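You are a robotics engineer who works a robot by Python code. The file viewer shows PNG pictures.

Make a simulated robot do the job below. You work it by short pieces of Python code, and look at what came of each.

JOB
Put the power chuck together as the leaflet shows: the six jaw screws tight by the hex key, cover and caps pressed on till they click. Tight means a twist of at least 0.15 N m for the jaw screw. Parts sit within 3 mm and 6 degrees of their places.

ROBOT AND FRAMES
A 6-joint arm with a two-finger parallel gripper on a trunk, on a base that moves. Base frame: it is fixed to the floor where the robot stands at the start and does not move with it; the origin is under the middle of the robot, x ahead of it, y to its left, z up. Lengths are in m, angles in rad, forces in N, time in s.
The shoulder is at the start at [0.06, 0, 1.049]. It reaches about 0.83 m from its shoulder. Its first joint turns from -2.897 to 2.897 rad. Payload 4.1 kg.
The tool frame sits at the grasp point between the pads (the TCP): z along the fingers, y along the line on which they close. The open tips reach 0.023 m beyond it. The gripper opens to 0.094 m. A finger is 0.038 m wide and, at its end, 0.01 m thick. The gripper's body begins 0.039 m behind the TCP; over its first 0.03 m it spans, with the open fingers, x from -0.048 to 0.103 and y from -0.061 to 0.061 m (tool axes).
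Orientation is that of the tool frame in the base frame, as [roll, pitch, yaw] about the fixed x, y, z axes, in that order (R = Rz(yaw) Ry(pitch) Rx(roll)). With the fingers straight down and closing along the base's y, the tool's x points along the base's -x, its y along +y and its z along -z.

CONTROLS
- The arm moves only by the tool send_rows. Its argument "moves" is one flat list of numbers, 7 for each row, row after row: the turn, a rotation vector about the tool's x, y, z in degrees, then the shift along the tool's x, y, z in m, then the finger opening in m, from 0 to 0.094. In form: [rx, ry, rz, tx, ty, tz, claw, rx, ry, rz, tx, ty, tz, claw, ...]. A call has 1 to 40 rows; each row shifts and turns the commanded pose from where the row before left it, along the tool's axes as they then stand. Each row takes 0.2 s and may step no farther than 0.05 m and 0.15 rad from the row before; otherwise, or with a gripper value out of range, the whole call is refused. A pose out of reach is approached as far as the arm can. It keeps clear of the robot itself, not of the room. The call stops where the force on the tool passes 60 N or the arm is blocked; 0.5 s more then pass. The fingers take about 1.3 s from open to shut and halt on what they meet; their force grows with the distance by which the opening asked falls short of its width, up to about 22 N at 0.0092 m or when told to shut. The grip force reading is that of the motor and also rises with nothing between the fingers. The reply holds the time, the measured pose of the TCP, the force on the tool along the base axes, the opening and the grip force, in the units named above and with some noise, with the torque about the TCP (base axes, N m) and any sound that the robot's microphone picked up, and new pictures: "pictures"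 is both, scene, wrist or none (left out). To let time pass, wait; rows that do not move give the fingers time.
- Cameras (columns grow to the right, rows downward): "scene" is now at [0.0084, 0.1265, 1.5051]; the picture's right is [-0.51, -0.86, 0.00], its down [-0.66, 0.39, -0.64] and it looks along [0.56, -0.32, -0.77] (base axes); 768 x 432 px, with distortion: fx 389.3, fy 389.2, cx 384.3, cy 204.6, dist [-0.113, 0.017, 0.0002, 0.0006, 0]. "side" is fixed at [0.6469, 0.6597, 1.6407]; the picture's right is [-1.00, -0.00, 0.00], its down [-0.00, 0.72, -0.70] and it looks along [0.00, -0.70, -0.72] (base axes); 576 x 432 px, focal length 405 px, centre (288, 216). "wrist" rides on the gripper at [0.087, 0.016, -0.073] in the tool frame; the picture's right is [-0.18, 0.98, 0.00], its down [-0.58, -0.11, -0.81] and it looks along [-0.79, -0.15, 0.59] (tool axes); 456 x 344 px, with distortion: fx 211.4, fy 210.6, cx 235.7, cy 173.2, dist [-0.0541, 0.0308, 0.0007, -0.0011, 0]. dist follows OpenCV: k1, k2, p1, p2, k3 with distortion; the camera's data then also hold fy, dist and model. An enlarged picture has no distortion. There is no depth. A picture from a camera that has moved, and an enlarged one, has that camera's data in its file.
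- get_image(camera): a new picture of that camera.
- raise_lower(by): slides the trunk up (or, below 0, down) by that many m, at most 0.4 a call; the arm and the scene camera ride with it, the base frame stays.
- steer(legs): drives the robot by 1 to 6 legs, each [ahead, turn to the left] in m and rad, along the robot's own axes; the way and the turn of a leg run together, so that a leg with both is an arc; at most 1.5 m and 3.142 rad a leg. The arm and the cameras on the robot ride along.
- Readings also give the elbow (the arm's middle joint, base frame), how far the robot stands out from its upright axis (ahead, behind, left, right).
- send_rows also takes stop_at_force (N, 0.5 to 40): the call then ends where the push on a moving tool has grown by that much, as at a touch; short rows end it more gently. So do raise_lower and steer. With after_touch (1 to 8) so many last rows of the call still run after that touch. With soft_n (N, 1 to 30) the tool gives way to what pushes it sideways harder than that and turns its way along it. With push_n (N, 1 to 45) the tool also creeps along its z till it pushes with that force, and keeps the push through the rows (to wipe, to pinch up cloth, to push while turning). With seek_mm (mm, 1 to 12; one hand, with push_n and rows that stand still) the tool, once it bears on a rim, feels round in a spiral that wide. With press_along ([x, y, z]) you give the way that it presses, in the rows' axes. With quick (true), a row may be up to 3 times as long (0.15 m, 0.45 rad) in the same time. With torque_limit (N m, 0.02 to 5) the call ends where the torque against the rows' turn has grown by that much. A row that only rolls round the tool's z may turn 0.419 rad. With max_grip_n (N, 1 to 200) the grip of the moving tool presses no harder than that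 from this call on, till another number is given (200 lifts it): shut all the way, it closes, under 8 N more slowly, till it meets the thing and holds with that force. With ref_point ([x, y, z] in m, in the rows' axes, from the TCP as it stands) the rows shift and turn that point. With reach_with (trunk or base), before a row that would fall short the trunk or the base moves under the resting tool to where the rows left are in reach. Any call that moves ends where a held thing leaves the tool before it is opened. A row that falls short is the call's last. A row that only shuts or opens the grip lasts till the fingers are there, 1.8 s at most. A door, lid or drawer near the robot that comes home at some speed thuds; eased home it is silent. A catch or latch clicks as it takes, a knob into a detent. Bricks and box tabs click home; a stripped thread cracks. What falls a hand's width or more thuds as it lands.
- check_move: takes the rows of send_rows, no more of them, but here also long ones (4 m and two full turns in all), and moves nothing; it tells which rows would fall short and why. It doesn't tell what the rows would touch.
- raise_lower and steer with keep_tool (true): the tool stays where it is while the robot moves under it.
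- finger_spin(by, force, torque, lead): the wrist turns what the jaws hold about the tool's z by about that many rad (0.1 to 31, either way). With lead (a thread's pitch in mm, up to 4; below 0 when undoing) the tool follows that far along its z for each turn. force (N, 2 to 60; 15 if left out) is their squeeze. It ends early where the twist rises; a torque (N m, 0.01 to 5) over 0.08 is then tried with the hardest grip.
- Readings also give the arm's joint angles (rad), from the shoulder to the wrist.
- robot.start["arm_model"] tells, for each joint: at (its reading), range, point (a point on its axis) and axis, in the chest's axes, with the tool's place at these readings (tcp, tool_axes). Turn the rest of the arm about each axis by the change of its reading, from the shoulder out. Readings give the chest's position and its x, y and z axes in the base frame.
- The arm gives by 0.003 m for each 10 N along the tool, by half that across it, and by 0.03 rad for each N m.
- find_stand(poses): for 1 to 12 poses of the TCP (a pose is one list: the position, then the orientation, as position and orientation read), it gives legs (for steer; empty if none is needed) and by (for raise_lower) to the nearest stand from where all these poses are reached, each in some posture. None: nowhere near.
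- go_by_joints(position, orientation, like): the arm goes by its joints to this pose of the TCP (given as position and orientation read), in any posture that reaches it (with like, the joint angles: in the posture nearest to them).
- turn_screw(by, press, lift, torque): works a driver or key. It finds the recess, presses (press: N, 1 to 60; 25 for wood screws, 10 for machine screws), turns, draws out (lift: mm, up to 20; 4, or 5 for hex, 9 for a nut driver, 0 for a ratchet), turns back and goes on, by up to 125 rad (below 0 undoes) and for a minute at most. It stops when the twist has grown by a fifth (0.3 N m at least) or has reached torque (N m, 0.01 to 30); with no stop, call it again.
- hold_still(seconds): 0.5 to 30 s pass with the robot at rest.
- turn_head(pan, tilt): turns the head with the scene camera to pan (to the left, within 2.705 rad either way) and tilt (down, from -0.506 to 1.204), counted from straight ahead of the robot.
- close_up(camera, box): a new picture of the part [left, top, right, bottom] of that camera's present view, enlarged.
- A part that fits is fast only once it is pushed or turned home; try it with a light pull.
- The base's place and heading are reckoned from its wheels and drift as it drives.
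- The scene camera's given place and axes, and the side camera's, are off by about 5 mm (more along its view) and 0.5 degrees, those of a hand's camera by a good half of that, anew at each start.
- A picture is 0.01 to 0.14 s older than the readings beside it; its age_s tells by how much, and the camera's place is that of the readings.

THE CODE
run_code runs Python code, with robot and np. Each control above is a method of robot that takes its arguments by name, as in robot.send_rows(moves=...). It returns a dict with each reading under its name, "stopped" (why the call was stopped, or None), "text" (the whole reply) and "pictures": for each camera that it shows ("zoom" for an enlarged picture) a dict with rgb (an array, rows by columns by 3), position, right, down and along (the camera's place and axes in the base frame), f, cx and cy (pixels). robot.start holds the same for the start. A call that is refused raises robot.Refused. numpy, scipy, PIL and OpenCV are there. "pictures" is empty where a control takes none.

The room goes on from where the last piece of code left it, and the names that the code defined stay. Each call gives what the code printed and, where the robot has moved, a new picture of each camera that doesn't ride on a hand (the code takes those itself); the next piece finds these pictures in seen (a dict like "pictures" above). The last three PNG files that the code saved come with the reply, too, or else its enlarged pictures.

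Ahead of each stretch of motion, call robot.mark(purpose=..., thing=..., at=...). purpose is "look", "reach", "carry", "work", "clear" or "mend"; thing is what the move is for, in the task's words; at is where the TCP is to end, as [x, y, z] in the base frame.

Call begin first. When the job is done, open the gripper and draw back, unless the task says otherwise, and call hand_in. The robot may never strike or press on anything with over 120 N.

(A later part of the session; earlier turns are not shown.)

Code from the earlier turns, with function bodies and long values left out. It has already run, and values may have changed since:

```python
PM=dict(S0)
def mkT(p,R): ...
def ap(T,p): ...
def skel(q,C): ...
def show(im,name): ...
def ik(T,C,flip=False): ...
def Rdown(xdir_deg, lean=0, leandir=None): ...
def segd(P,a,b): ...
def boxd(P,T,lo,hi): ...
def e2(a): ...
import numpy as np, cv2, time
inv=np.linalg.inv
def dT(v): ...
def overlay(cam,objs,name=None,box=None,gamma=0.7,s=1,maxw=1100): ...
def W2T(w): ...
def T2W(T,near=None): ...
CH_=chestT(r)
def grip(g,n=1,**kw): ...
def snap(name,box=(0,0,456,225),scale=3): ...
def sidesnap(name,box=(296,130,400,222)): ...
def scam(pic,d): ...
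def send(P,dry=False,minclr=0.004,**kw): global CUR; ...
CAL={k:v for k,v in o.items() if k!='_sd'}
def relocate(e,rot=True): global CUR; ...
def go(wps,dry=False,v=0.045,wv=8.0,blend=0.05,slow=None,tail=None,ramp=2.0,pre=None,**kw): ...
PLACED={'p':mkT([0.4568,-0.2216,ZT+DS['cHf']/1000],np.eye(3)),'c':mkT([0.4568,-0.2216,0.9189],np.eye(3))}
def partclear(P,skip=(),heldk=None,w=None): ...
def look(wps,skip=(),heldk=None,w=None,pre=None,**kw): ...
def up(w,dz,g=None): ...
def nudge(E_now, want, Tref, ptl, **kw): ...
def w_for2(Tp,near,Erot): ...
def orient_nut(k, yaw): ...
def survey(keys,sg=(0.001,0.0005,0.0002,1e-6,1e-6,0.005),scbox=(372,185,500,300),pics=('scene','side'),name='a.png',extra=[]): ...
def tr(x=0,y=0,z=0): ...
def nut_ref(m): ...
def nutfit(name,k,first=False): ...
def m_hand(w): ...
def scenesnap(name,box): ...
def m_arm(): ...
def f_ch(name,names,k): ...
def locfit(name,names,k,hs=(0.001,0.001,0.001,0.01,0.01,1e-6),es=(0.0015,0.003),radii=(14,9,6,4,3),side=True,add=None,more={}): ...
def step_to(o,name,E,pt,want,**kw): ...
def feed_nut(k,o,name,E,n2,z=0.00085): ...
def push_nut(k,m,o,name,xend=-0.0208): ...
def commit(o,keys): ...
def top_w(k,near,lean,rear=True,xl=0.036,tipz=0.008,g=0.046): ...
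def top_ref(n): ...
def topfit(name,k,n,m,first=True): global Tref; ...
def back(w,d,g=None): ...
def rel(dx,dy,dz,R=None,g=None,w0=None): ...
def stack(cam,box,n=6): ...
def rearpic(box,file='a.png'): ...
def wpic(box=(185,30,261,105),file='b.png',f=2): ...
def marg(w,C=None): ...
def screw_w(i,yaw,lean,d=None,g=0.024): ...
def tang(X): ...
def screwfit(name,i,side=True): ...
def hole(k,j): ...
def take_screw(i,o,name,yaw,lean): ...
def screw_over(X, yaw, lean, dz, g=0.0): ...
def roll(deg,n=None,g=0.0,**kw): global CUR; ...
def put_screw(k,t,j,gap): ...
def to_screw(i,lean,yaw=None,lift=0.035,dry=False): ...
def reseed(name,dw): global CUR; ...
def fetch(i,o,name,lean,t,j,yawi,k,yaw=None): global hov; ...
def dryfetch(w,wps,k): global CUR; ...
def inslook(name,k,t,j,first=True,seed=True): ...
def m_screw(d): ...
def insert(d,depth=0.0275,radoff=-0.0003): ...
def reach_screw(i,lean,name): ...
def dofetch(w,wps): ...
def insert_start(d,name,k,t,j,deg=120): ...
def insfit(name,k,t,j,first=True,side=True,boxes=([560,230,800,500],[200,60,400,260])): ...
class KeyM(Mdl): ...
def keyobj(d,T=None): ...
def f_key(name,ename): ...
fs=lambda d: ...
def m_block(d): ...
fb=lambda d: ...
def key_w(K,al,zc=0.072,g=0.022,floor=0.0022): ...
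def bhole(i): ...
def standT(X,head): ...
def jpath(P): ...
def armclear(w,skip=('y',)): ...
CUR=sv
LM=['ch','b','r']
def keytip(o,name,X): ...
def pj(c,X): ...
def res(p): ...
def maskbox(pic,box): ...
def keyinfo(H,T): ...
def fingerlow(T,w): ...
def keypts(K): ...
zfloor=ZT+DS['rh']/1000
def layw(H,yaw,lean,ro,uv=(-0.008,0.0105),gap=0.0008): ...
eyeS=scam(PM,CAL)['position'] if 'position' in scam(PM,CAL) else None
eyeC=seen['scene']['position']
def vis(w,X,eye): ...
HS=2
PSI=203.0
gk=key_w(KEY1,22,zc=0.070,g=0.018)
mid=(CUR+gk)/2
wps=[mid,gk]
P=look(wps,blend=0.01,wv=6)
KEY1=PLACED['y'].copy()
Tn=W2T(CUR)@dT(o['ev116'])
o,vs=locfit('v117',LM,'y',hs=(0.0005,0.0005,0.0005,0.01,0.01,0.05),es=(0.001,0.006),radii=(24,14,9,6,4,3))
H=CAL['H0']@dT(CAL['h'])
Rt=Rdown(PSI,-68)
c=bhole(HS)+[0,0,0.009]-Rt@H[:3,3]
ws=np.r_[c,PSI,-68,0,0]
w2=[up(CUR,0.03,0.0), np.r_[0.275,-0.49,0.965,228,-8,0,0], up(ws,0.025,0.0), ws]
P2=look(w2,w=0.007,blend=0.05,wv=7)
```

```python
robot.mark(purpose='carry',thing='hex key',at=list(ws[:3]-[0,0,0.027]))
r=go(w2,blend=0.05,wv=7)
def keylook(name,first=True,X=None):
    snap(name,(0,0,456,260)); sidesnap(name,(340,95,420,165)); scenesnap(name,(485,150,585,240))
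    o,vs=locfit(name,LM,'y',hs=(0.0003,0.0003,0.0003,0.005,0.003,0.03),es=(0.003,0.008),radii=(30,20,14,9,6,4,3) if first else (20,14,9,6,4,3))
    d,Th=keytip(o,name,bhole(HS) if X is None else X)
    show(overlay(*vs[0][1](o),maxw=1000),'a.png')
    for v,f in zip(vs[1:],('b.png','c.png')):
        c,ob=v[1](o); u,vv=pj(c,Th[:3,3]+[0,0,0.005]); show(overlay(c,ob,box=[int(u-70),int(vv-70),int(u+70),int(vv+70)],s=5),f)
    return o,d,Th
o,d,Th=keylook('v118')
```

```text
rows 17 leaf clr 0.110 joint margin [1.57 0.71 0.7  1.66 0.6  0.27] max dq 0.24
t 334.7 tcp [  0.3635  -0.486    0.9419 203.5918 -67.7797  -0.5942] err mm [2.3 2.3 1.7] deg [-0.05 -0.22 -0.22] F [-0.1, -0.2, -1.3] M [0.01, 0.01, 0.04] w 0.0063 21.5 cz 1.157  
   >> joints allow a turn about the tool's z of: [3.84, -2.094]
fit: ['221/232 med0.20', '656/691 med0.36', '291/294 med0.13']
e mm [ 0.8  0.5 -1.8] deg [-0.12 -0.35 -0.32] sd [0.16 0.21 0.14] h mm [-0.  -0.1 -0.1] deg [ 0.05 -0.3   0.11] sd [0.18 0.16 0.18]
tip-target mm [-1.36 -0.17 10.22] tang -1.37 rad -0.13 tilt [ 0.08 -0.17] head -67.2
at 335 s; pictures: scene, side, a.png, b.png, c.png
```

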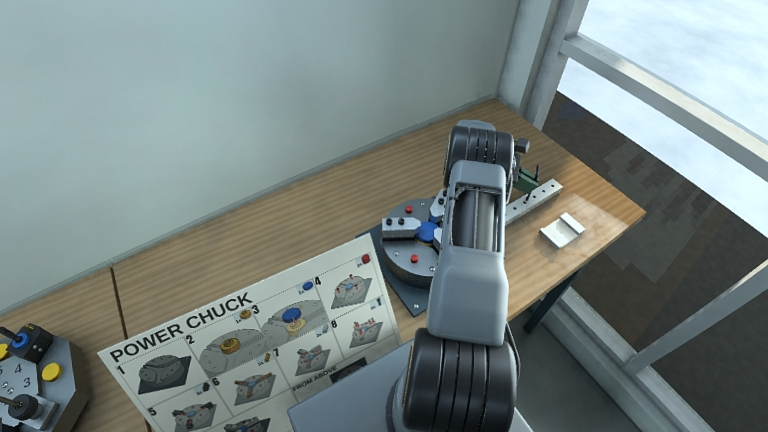

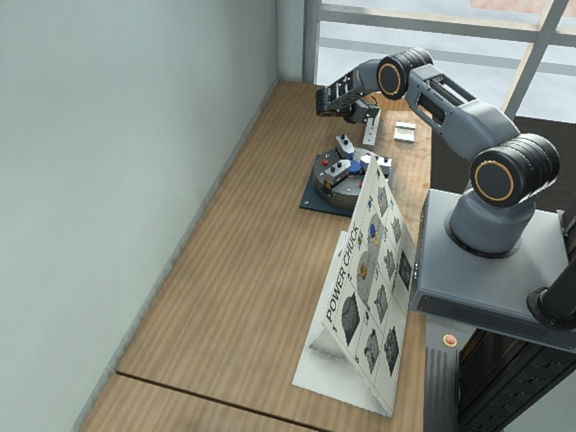

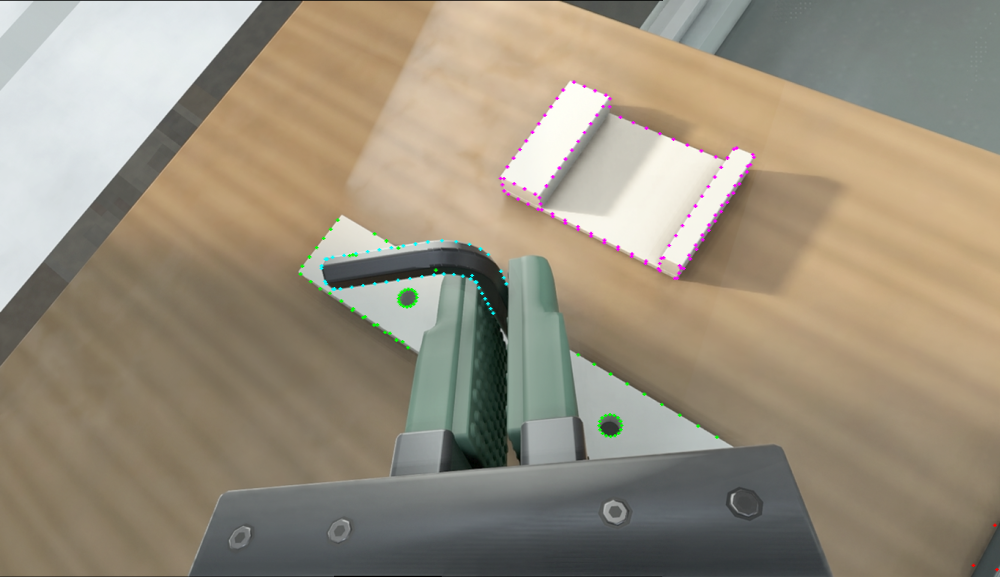

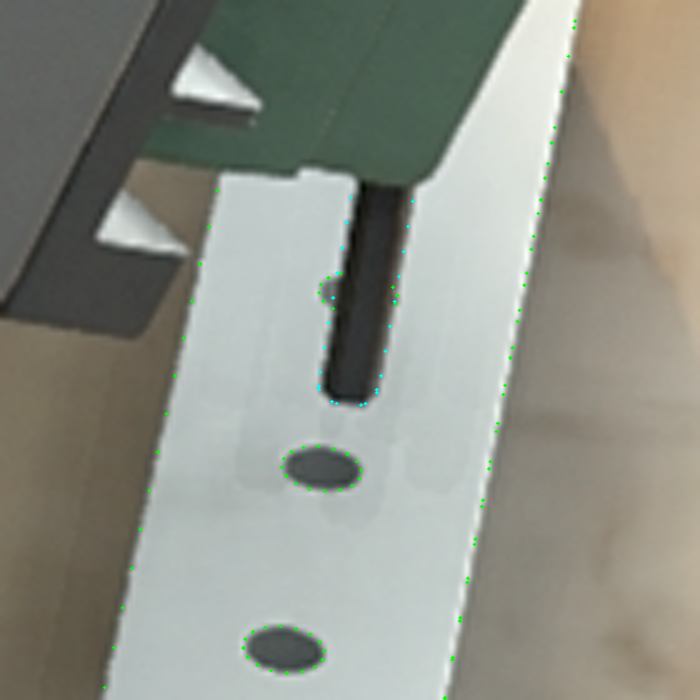

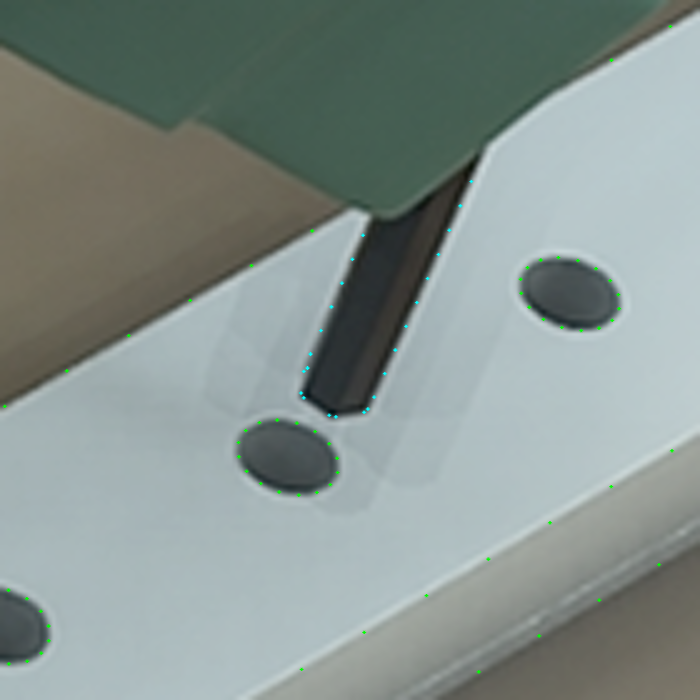

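```python
CAL['h']=o['h']
w1=CUR.copy(); w1[:3]+=np.array([0,0,0.002])-d
r=go([w1],v=0.02)
o,d,Th=keylook('v119',False)
```

```text
t 335.3 tcp [  0.365   -0.485    0.9342 203.3871 -67.6432  -0.3209] err mm [2.5 3.2 2.3] deg [ 0.04 -0.36 -0.15] F [0.0, 0.1, -0.5] M [0.03, -0.01, 0.03] w 0.0063 21.5 cz 1.157  
   >> joints allow a turn about the tool's z of: [3.665, -2.094]
fit: ['221/234 med0.22', '643/696 med0.37', '283/290 med0.16']
e mm [ 0.3  1.4 -1.7] deg [-0.12 -0.36 -0.3 ] sd [0.18 0.2  0.13] h mm [ 0.  -0.2 -0.2] deg [ 0.05 -0.3   0.08] sd [0.19 0.17 0.19]
tip-target mm [-0.33  0.81  1.45] tang -0.14 rad -0.86 tilt [ 0.06 -0.15] head -67.3
at 335 s; pictures: scene, side, a.png, b.png, c.png
```

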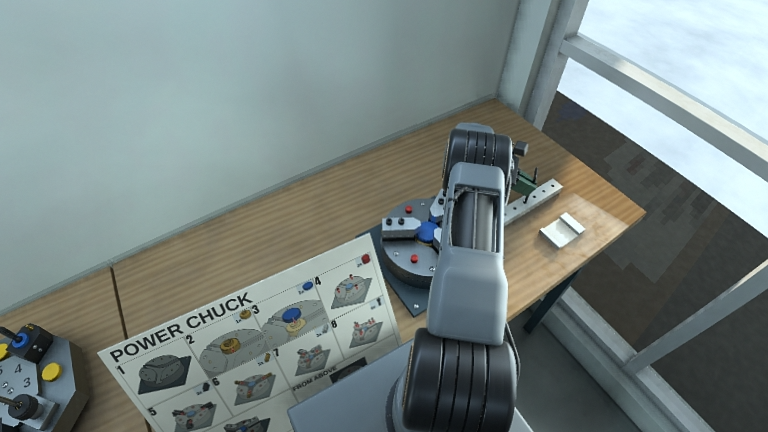

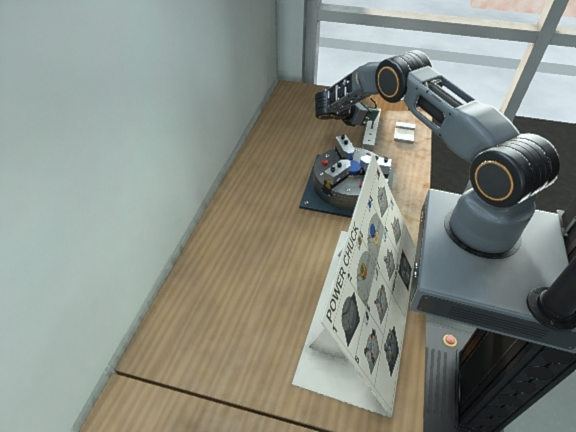

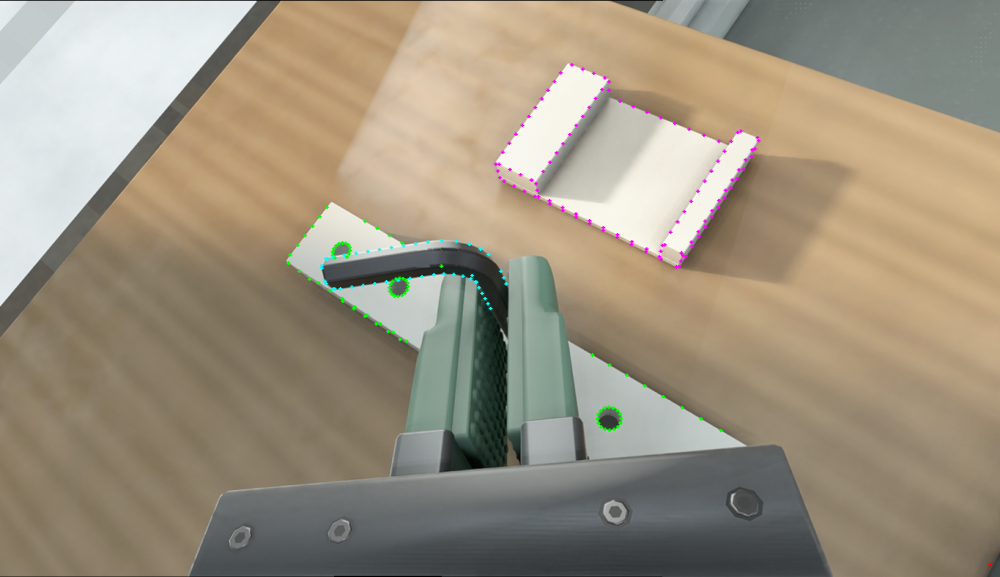

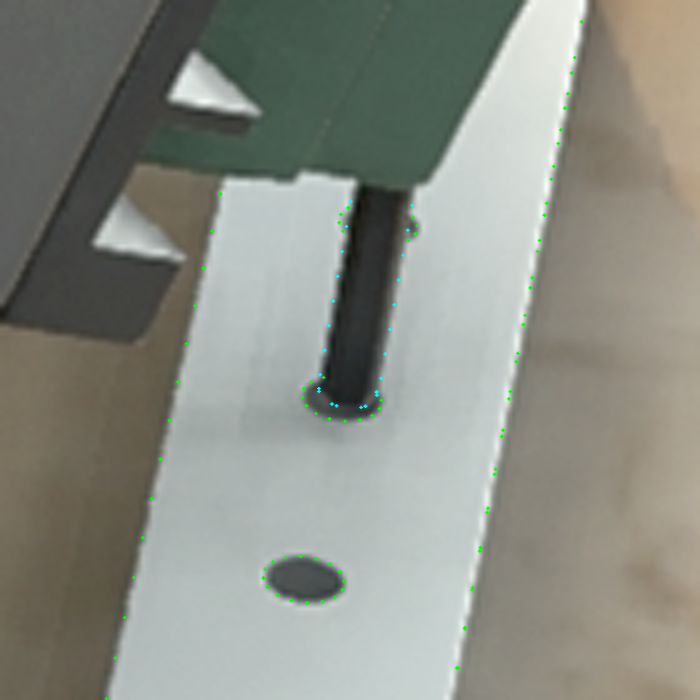

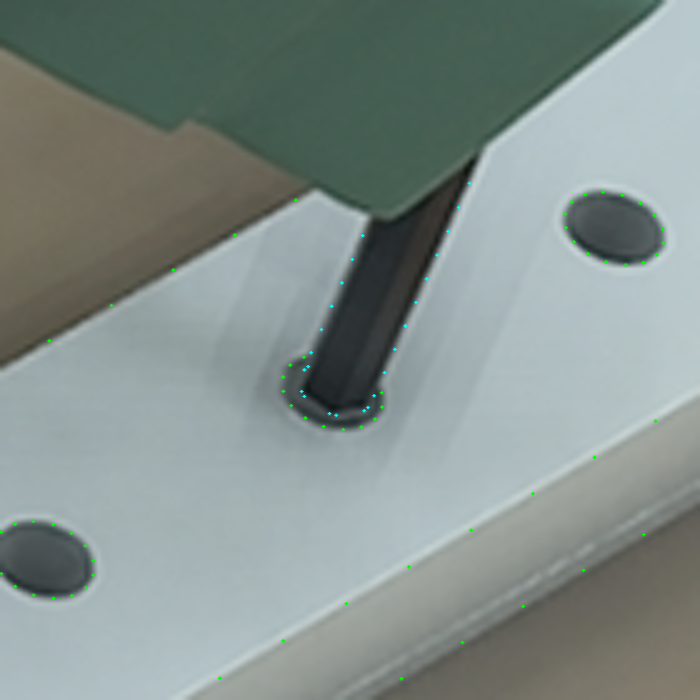

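```python
CAL['h']=o['h']
w1=CUR.copy(); w1[:2]-=d[:2]*1.1; w1[2]-=0.0002
r=send(np.array([w1,w1,up(w1,-0.0015,0.),up(w1,-0.003,0.)]),stop_at_force=2)
o,d,Th=keylook('v120',False)
```

```text
t 336.4 tcp [  0.3667  -0.4867   0.9317 203.6857 -67.6774  -0.6029] err mm [3.8 2.4 3. ] deg [ 0.03 -0.32 -0.26] F [0.0, 0.5, -0.9] M [-0.03, 0.0, -0.03] w 0.0063 21.8 cz 1.157  
   >> joints allow a turn about the tool's z of: [3.84, -2.094]
fit: ['223/235 med0.22', '641/685 med0.37', '282/285 med0.16']
e mm [ 0.4  0.8 -2.2] deg [-0.13 -0.36 -0.34] sd [0.18 0.2  0.13] h mm [ 0.  -0.2 -0.3] deg [ 0.09 -0.28  0.05] sd [0.19 0.17 0.19]
tip-target mm [ 0.67 -0.35 -1.63] tang 0.57 rad 0.49 tilt [ 0.05 -0.23] head -67.3
at 336 s; pictures: scene, side, a.png, b.png, c.png
```

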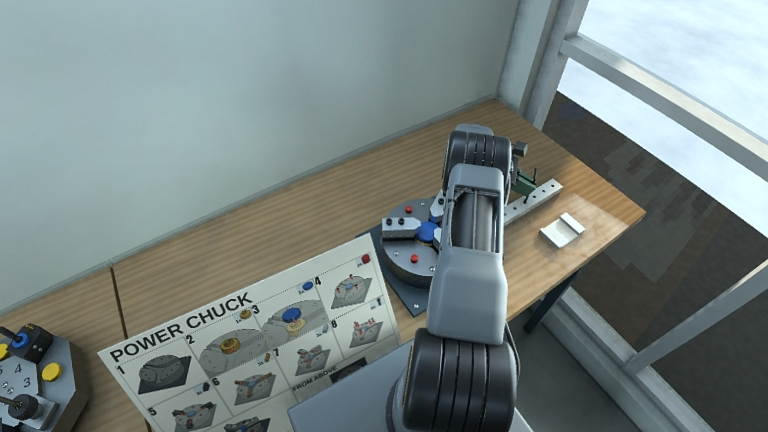

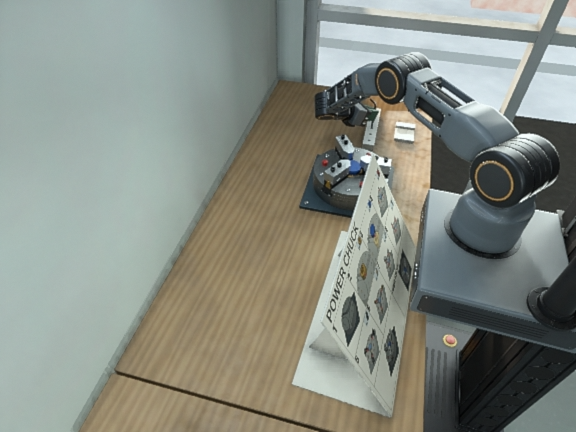

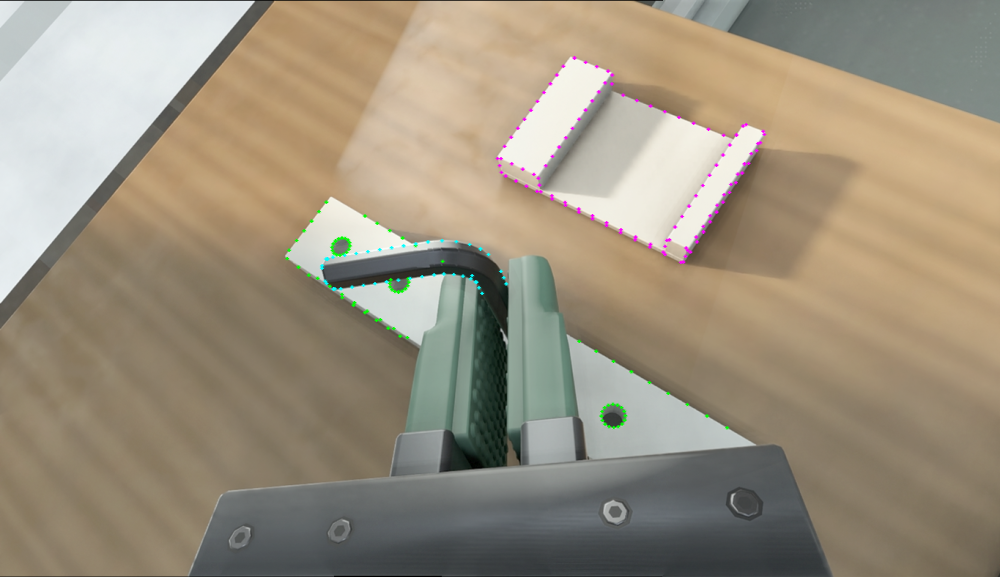

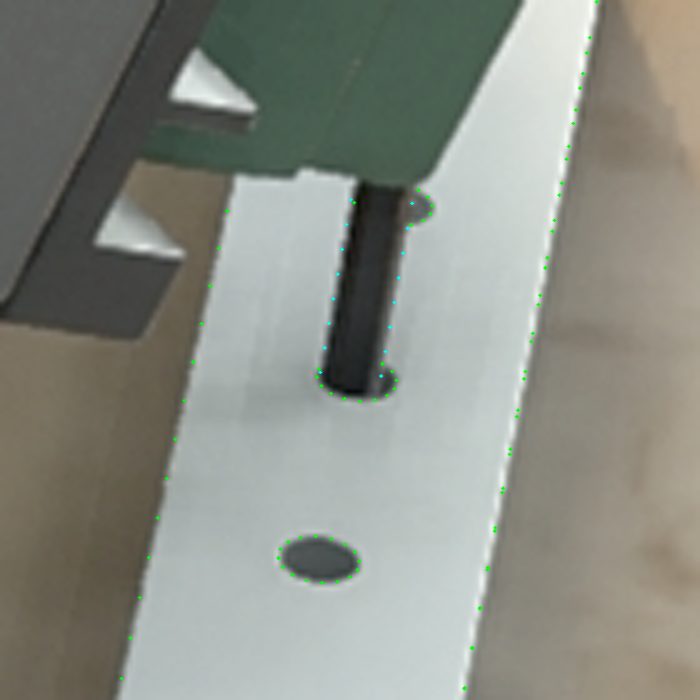

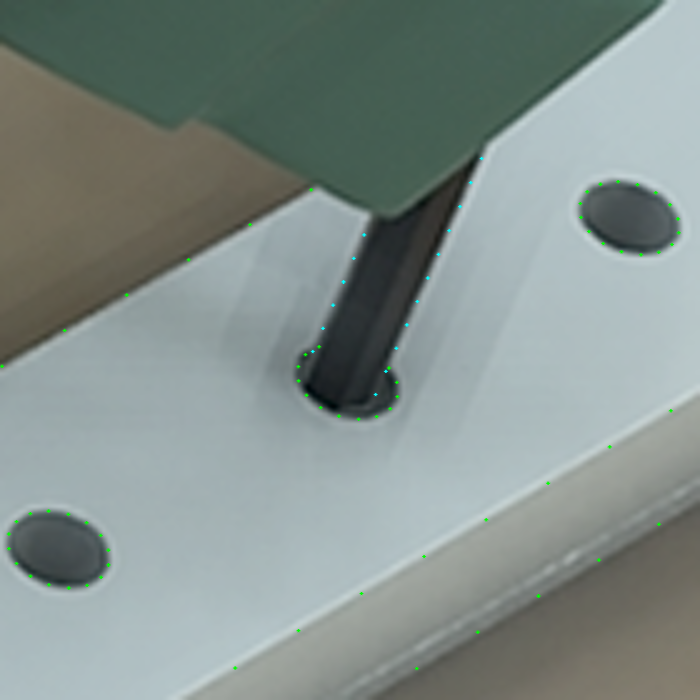

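```python
CAL['h']=o['h']
w1=CUR.copy(); w1[:2]-=d[:2]*0.8
r=send(np.array([up((w1+CUR)/2,-0.003,0.),up(w1,-0.007,0.),up(w1,-0.011,0.),up(w1,-0.0145,0.)]),stop_at_force=2.5)
o,d,Th=keylook('v121',False)
```

```text
t 337.7 tcp [  0.3658  -0.4874   0.9164 203.7534 -67.6168  -0.636 ] err mm [3.5 1.4 2.2] deg [ 0.06 -0.38 -0.29] F [0.0, 1.3, -0.4] M [-0.02, 0.0, -0.02] w 0.0063 22.6 cz 1.157  
   >> joints allow a turn about the tool's z of: [3.665, -2.094]
fit: ['215/225 med0.24', '643/680 med0.38', '269/273 med0.15']
e mm [-0.1  0.8 -1.1] deg [-0.14 -0.37 -0.36] sd [0.18 0.16 0.11] h mm [ 0.  -0.1 -0.4] deg [ 0.11 -0.26 -0.  ] sd [0.2  0.22 0.19]
tip-target mm [ -0.62  -0.43 -17.04] tang -0.70 rad 0.28 tilt [ 0.04 -0.28] head -67.4
at 338 s; pictures: scene, side, a.png, b.png, c.png
```

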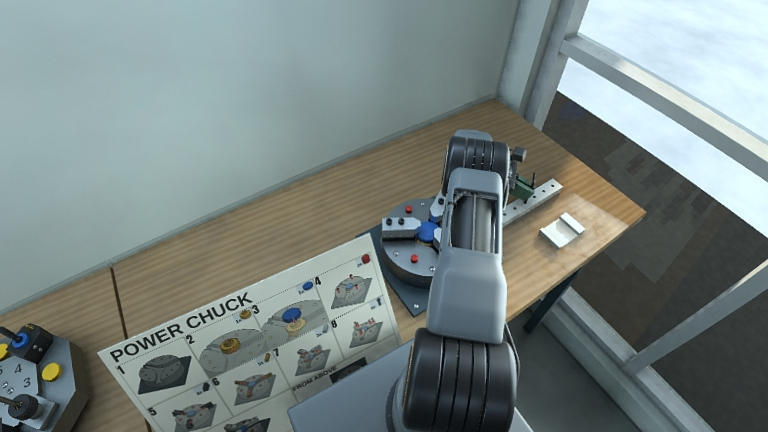

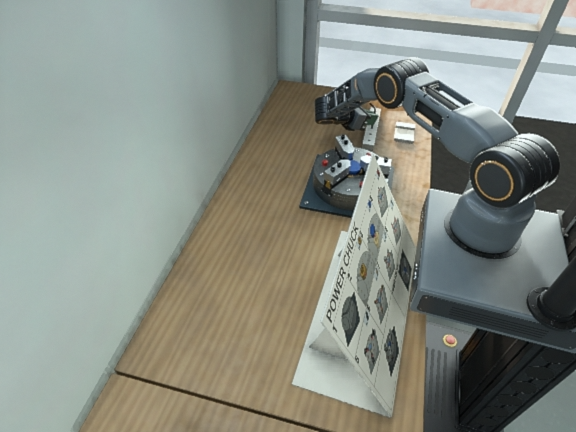

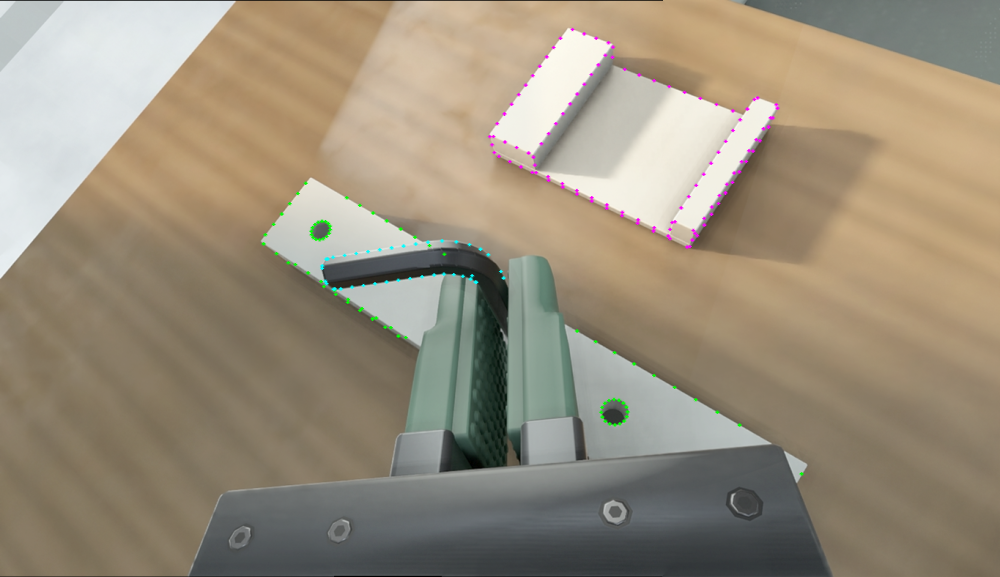

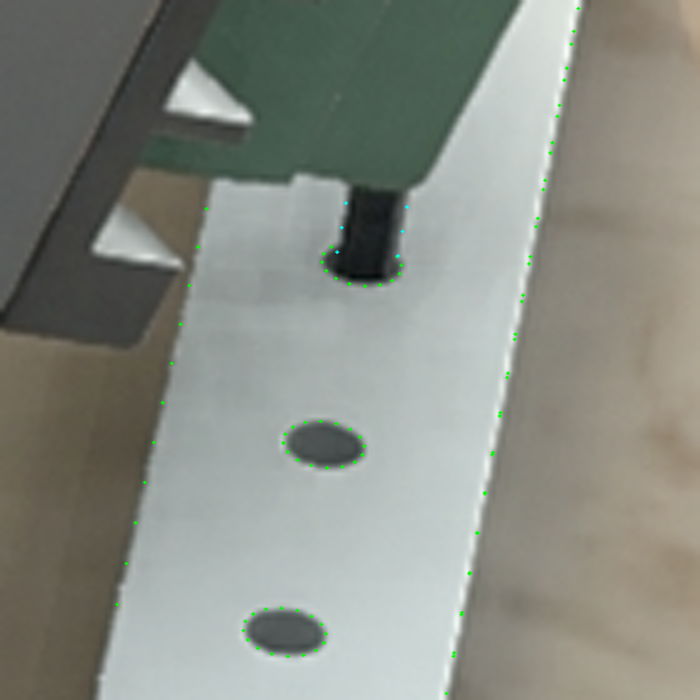

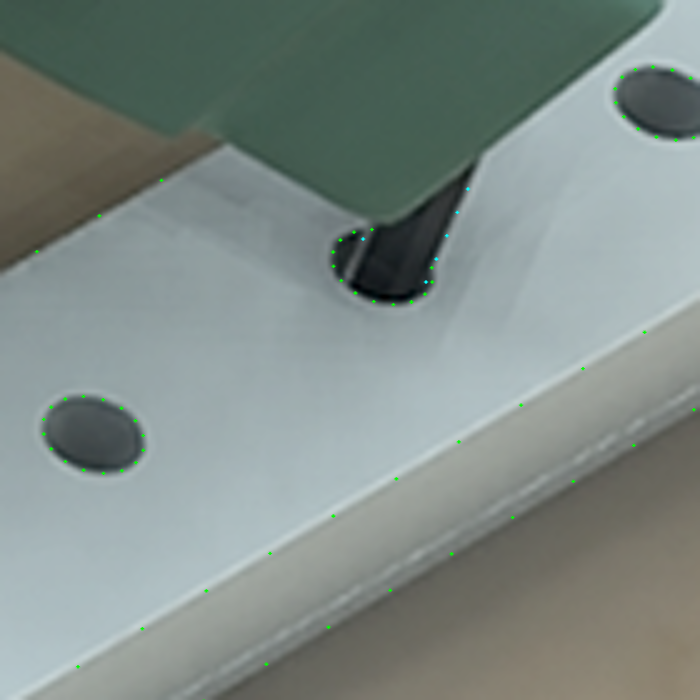

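```python
PLACED['y']=Th.copy(); relocate(o['ev121'],rot=False); WSTAND=CUR.copy()
robot.mark(purpose='clear',thing='hex key',at=list(CUR[:3]))
r=send(np.array([np.r_[CUR[:6],g] for g in (0.014,0.03)]))
def standlook(name,sg=(0.001,0.001,0.001,0.05,0.08,0.1),radii=(40,30,20,14,9,6,4,3),wbox=(0,0,456,260)):
    snap(name,wbox); sidesnap(name,(340,85,420,165)); scenesnap(name,(485,140,585,240))
    o,vs=locfit(name,LM,None,es=(0.002,0.006),radii=radii,more={'qy':list(sg)})
    K=PLACED['y']@dT(o['qy']); print('key tip-hole',((K[:3,3]-bhole(HS))*1000).round(1),'tilt',np.degrees(K[:2,2]).round(2),'head',np.degrees(np.arctan2(K[1,0],K[0,0])).round(1))
    show(overlay(*vs[0][1](o),maxw=1000),'a.png')
    for v,f in zip(vs[1:],('b.png','c.png')):
        c,ob=v[1](o); u,vv=pj(c,ap(K,[0,0,0.05])); show(overlay(c,ob,box=[int(max(0,u-130)),int(max(0,vv-130)),int(u+130),int(vv+130)],s=3),f)
    return o,K
PLACED['y']=PLACED['y']@dT([-0.0008,0,-0.0005,0,0.08,0])
o,K=standlook('v122')
```

```text
t 339.3 tcp [  0.3651  -0.4881   0.9161 203.8498 -67.5592  -0.6781] err mm [ 2.1 -0.4  1.5] deg [ 0.11 -0.44 -0.32] F [-0.1, -0.1, -0.1] M [-0.01, 0.01, 0.02] w 0.0303 0.1 cz 1.157  
   >> mean force: [0.1, -0.03, -0.09] | joints allow a turn about the tool's z of: [3.665, -2.094]
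fit: ['265/276 med0.25', '607/643 med0.37', '254/256 med0.18']
e mm [ 0.8 -0.1 -0.4] deg [-0.1  -0.36 -0.33] sd [0.18 0.17 0.13] 
key tip-hole [ -0.1  -0.1 -17.9] tilt [ 1.56 -1.82] head -67.4
at 339 s; pictures: scene, side, a.png, b.png, c.png
```

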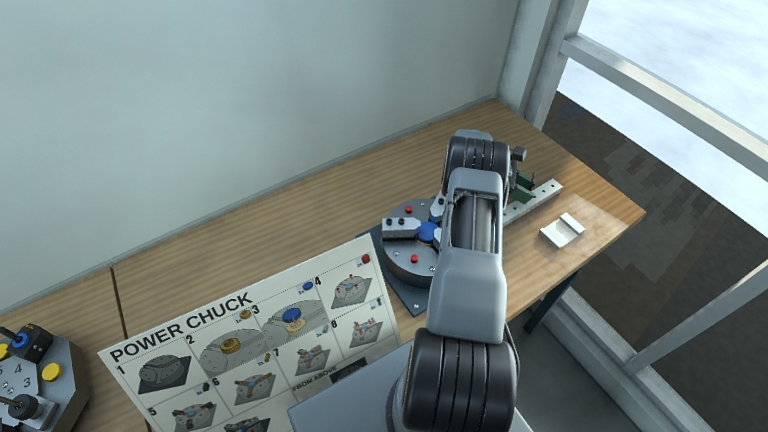

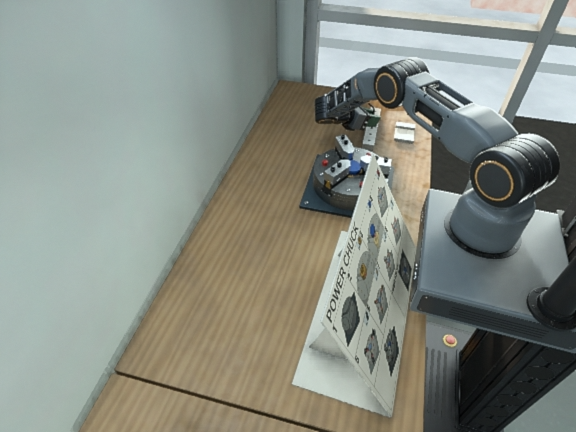

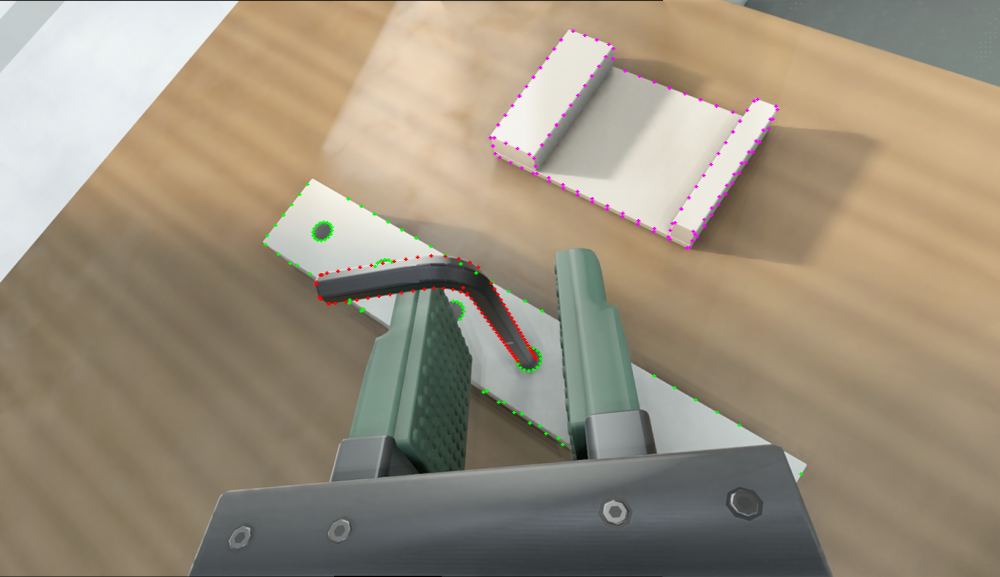

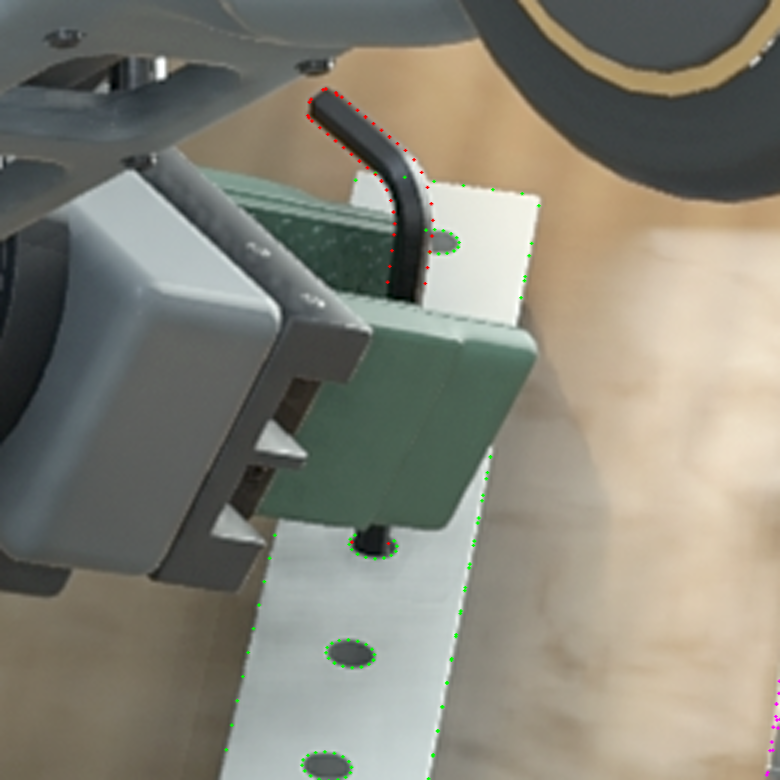

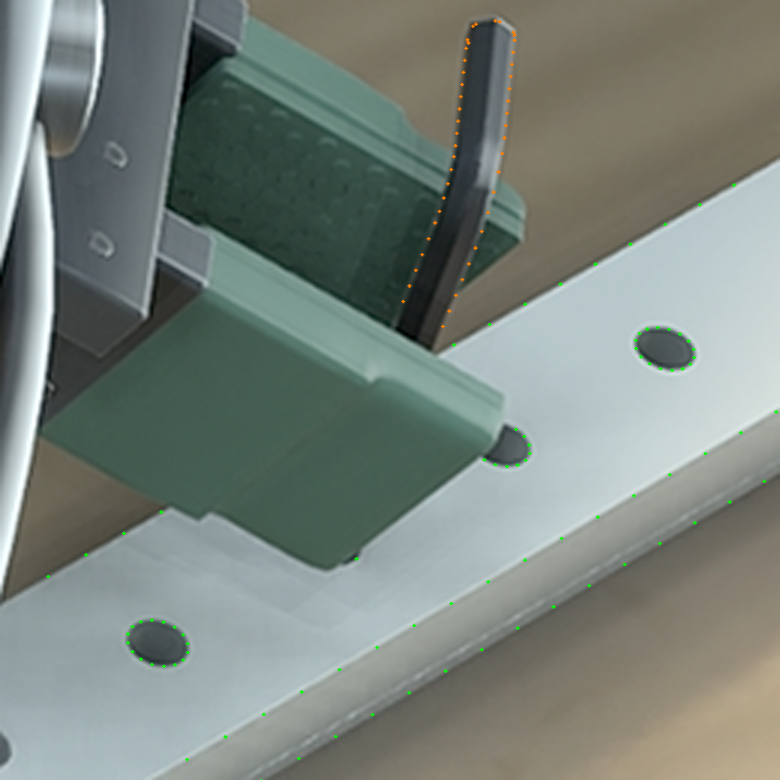

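```python
commit(o,['y']); relocate(o['ev122'],rot=False); K=PLACED['y']
ZG=0.072
def top_grip(K,zg=ZG,g=0.026,near=113):
    R=np.stack([-K[:3,0],K[:3,1],-K[:3,2]],1); return np.r_[T2W(mkT(ap(K,[0,0,zg]),R),near),g]
gt=top_grip(K); print(gt,marg(gt))
hb=np.r_[e2(np.radians(PSI+180)),0]
A=CUR.copy(); A[:3]+=0.028*hb+[0,0,0.003]
B=np.r_[bhole(HS)[:2]+0.04*hb[:2],0.98,165,-38,0,0.03]
wps=[A,B,back(gt,0.062,0.026),back(gt,0.018,0.026)]
P=look(wps,blend=0.025,wv=8); jpath(P); print([float(armclear(x)) for x in P]); print([partclear(np.array([x]))[0][:2] for x in P])
```

```text
y r 293.9; 
[  0.3484  -0.4965   0.9236 112.5689  -2.2811   0.7393   0.026 ] (array([1.84, 0.95, 1.04, 2.84, 1.01, 2.85]), array([ 1.02,  1.1 ,  1.08, -0.02,  0.99, -0.15]), np.float64(0.168))
rows 18 leaf clr 0.095 joint margin [1.84 0.71 0.55 1.67 0.33 2.1 ] max dq 0.12
parts ((0.0062, 'y', 4, 2), 0.244)
[  0.373  -0.484   0.917 203.    -68.      0.      0.03 ] [ 0.7   1.35  0.99 -1.19  1.41 -0.8 ]
[  0.388  -0.477   0.924 199.747 -65.432   0.      0.03 ] [ 0.68  1.35  0.93 -1.1   1.46 -0.84]
[  0.388  -0.477   0.933 193.811 -60.745   0.      0.03 ] [ 0.69  1.35  0.86 -0.98  1.5  -0.87]
[  0.387  -0.477   0.943 187.875 -56.059   0.      0.03 ] [ 0.72  1.35  0.79 -0.87  1.54 -0.9 ]
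[  0.386  -0.478   0.953 181.938 -51.372   0.      0.03 ] [ 0.74  1.35  0.72 -0.77  1.59 -0.9 ]
[  0.385  -0.478   0.962 176.002 -46.686   0.      0.03 ] [ 0.77  1.34  0.66 -0.67  1.63 -0.89]
[  0.384  -0.478   0.972 170.066 -41.999   0.      0.03 ] [ 0.79  1.33  0.62 -0.57  1.66 -0.85]
[  0.382  -0.479   0.979 164.056 -37.409   0.02    0.03 ] [ 0.82  1.32  0.6  -0.48  1.67 -0.8 ]
[  0.379  -0.481   0.981 157.83  -33.115   0.101   0.029] [ 0.85  1.31  0.59 -0.4   1.67 -0.74]
[  0.375  -0.484   0.981 151.58  -28.857   0.189   0.029] [ 0.88  1.29  0.61 -0.32  1.64 -0.66]
[  0.371  -0.486   0.982 145.329 -24.599   0.277   0.028] [ 0.91  1.25  0.66 -0.25  1.59 -0.58]
[  0.367  -0.488   0.983 139.079 -20.341   0.366   0.028] [ 0.94  1.21  0.73 -0.19  1.51 -0.5 ]
[  0.363  -0.491   0.983 132.829 -16.083   0.454   0.028] [ 0.96  1.16  0.81 -0.13  1.43 -0.42]
[  0.359  -0.493   0.984 126.579 -11.825   0.542   0.027] [ 0.98  1.11  0.89 -0.09  1.33 -0.34]
[  0.355  -0.496   0.985 120.328  -7.567   0.63    0.027] [ 1.    1.06  0.98 -0.05  1.23 -0.26]
[  0.351  -0.498   0.983 114.078  -3.309   0.718   0.026] [ 1.02  1.01  1.06 -0.03  1.12 -0.17]
[  0.349  -0.497   0.952 112.569  -2.281   0.739   0.026] [ 1.02  1.05  1.09 -0.02  1.04 -0.15]
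[  0.349  -0.497   0.942 112.569  -2.281   0.739   0.026] [ 1.02  1.07  1.09 -0.02  1.02 -0.15]
[0.045, 0.057, 0.078, 0.098, 0.116, 0.134, 0.15, 0.163, 0.173, 0.174, 0.176, 0.177, 0.179, 0.181, 0.182, 0.181, 0.151, 0.14]
[(0.0112, 'y'), (0.0143, 'y'), (0.0077, 'y'), (0.0067, 'y'), (0.0089, 'y'), (0.0124, 'y'), (0.017, 'y'), (0.0205, 'y'), (0.0183, 'y'), (0.0157, 'y'), (0.014, 'y'), (0.0122, 'y'), (0.0125, 'y'), (0.0141, 'y'), (0.016, 'y'), (0.0172, 'y'), (0.0101, 'y'), (0.0101, 'y')]
at 339 s; pictures: none, as the robot has not moved
```

```python
A=CUR.copy(); A[:3]+=0.034*hb+[0,0,0.003]
B=np.r_[bhole(HS)[:2]+0.045*hb[:2],0.98,165,-36,0,0.03]
wps=[A,B,back(gt,0.062,0.026),back(gt,0.018,0.026)]
P=look(wps,blend=0.025,wv=8)
robot.mark(purpose='reach',thing='hex key',at=list(gt[:3]))
r=go(wps,blend=0.025,wv=8)
o,K=standlook('v123',sg=(0.0003,0.0003,0.0003,0.005,0.005,0.01),radii=(30,20,14,9,6,4,3),wbox=(0,0,456,240))
Tn=W2T(CUR)@dT(o['ev123']); Hh=inv(Tn)@K; print((Hh[:3,3]*1000).round(2),Hh[:3,2].round(4),Hh[:3,0].round(4))
```

```text
rows 18 leaf clr 0.093 joint margin [1.84 0.71 0.6  1.67 0.37 2.11] max dq 0.12
parts ((0.0092, 'y', 4, 15), 0.239)
rows 18 leaf clr 0.093 joint margin [1.84 0.71 0.6  1.67 0.37 2.11] max dq 0.12
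t 343.8 tcp [  0.3508  -0.4974   0.9435 112.4504  -2.4193   0.6332] err mm [ 1.9 -0.4  1.9] deg [-0.11  0.14  0.12] F [-0.3, -0.5, 0.5] M [0.01, 0.0, 0.0] w 0.026 0.1 cz 1.157  
   >> joints allow a turn about the tool's z of: [3.142, -2.793]
fit: ['225/233 med0.32', '609/641 med0.37', '31/32 med0.20']
e mm [ 0.3 -0.4 -0.8] deg [-0.27  0.28  0.2 ] sd [0.26 0.14 0.23] 
key tip-hole [ -0.1  -0.3 -17.8] tilt [ 2.07 -1.86] head -67.3
[-0.88 -0.2  90.74] [ 0.0008  0.0127 -0.9999] [-1.      0.0057 -0.0008]
at 344 s; pictures: scene, side, a.png, b.png, c.png
```

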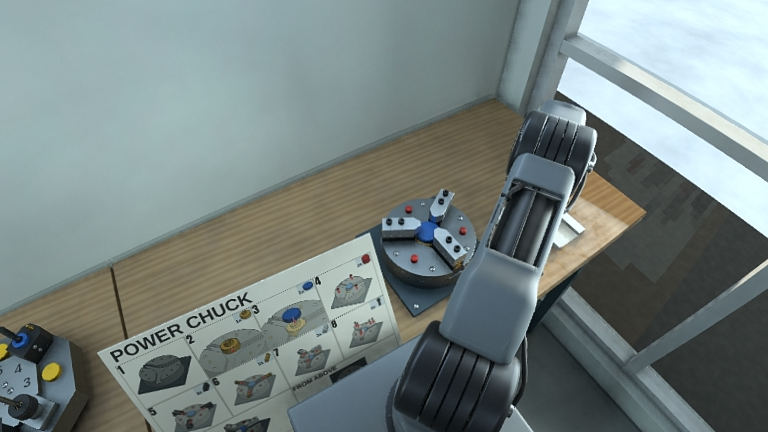

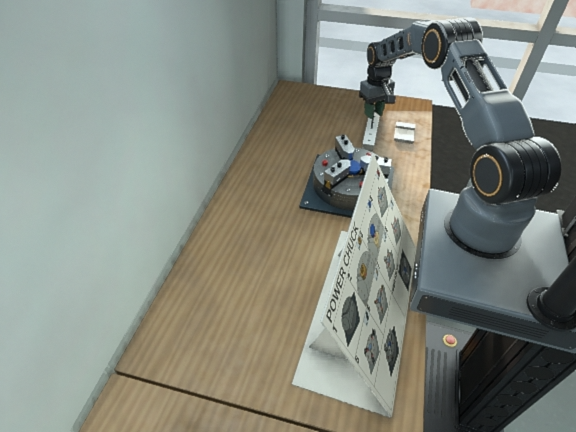

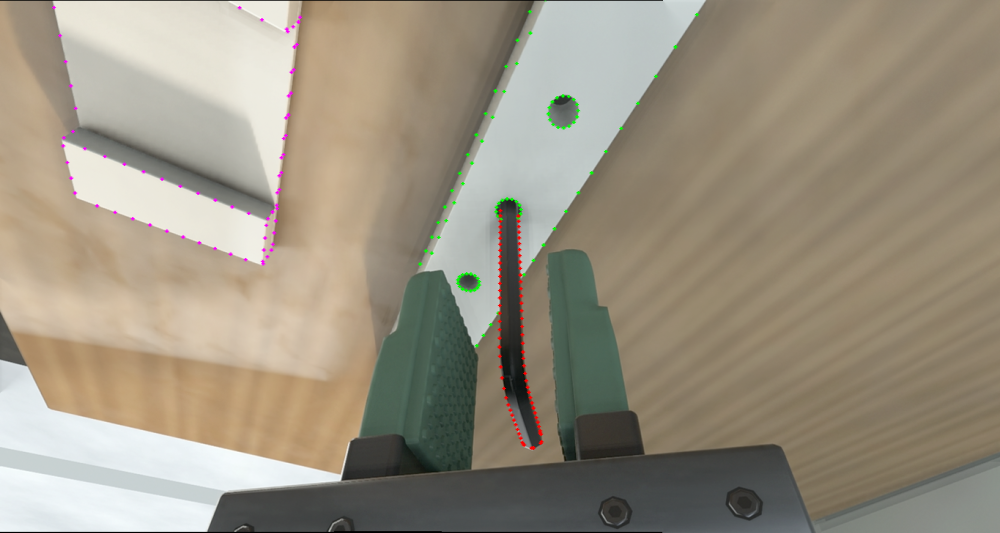

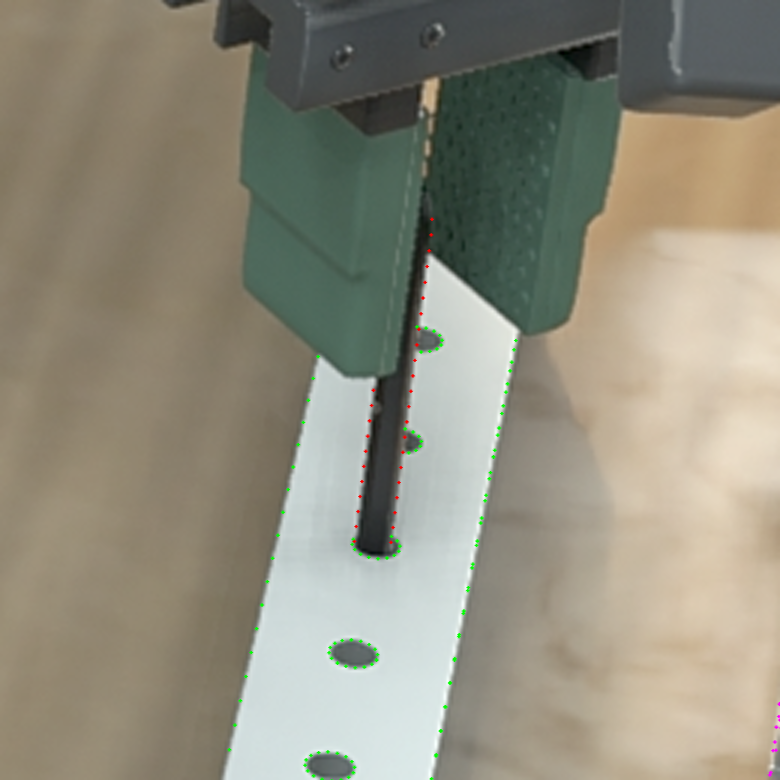

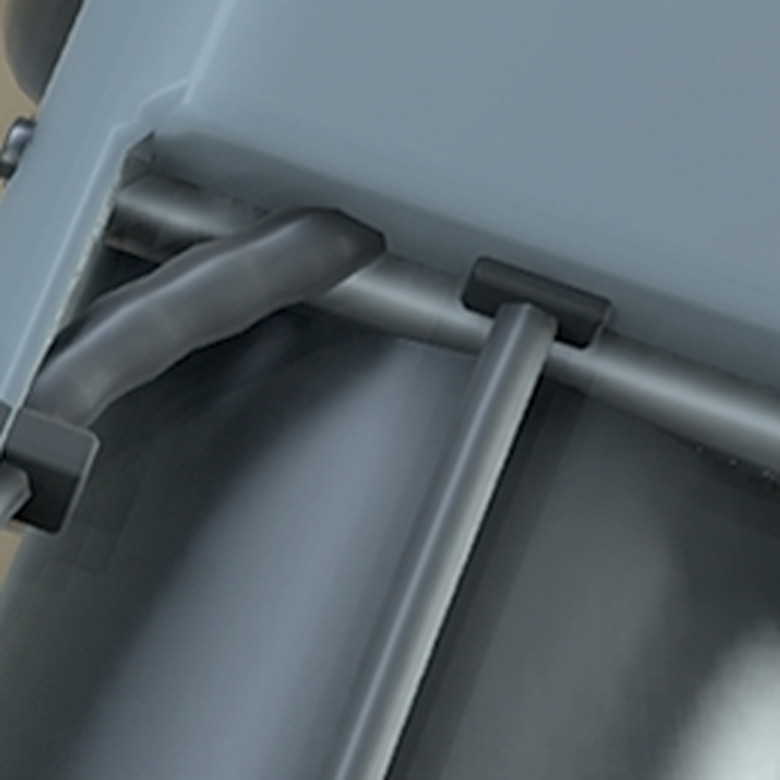

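```python
commit(o,['y']); K=PLACED['y']
Tc=W2T(CUR); w=CUR.copy(); w[:3]+=Tc[:3,:3]@np.array([Hh[0,3]+Hh[0,2]*0.07,Hh[1,3]+Hh[1,2]*0.07,Hh[2,3]-ZG]); w[6]=0.016
r=go([w],v=0.02,tail=[0.016])
snap('v124',(0,0,456,240)); sidesnap('v124',(340,85,420,165))
o,vs=locfit('v124',LM,None,es=(0.002,0.006),radii=(20,14,9,6,4,3),more={'qy':[0.0002,0.0002,0.0002,0.003,0.003,0.005]})
Tn=W2T(CUR)@dT(o['ev124']); Hh=inv(Tn)@K@dT(o['qy']); print((Hh[:3,3]*1000).round(2),Hh[:3,2].round(4),Hh[:3,0].round(4))
show(overlay(*vs[0][1](o),maxw=1000),'a.png')
```

```text
y r 294.1; 
t 344.6 tcp [  0.3521  -0.4964   0.9254 112.377   -2.5638   0.623 ] err mm [2.8 0.6 2.5] deg [-0.12  0.28  0.19] F [0.4, 0.7, 0.1] M [0.02, -0.04, -0.01] w 0.0161 0.0 cz 1.157  
   >> joints allow a turn about the tool's z of: [3.142, -2.793]
fit: ['199/209 med0.33', '564/594 med0.36']
e mm [ 0.8 -0.  -0.7] deg [-0.28  0.26  0.23] sd [0.18 0.1  0.2 ] 
[-0.44 -1.23 71.86] [ 0.0002  0.0141 -0.9999] [-1.      0.0059 -0.0001]
at 345 s; pictures: scene, side, a.png
```

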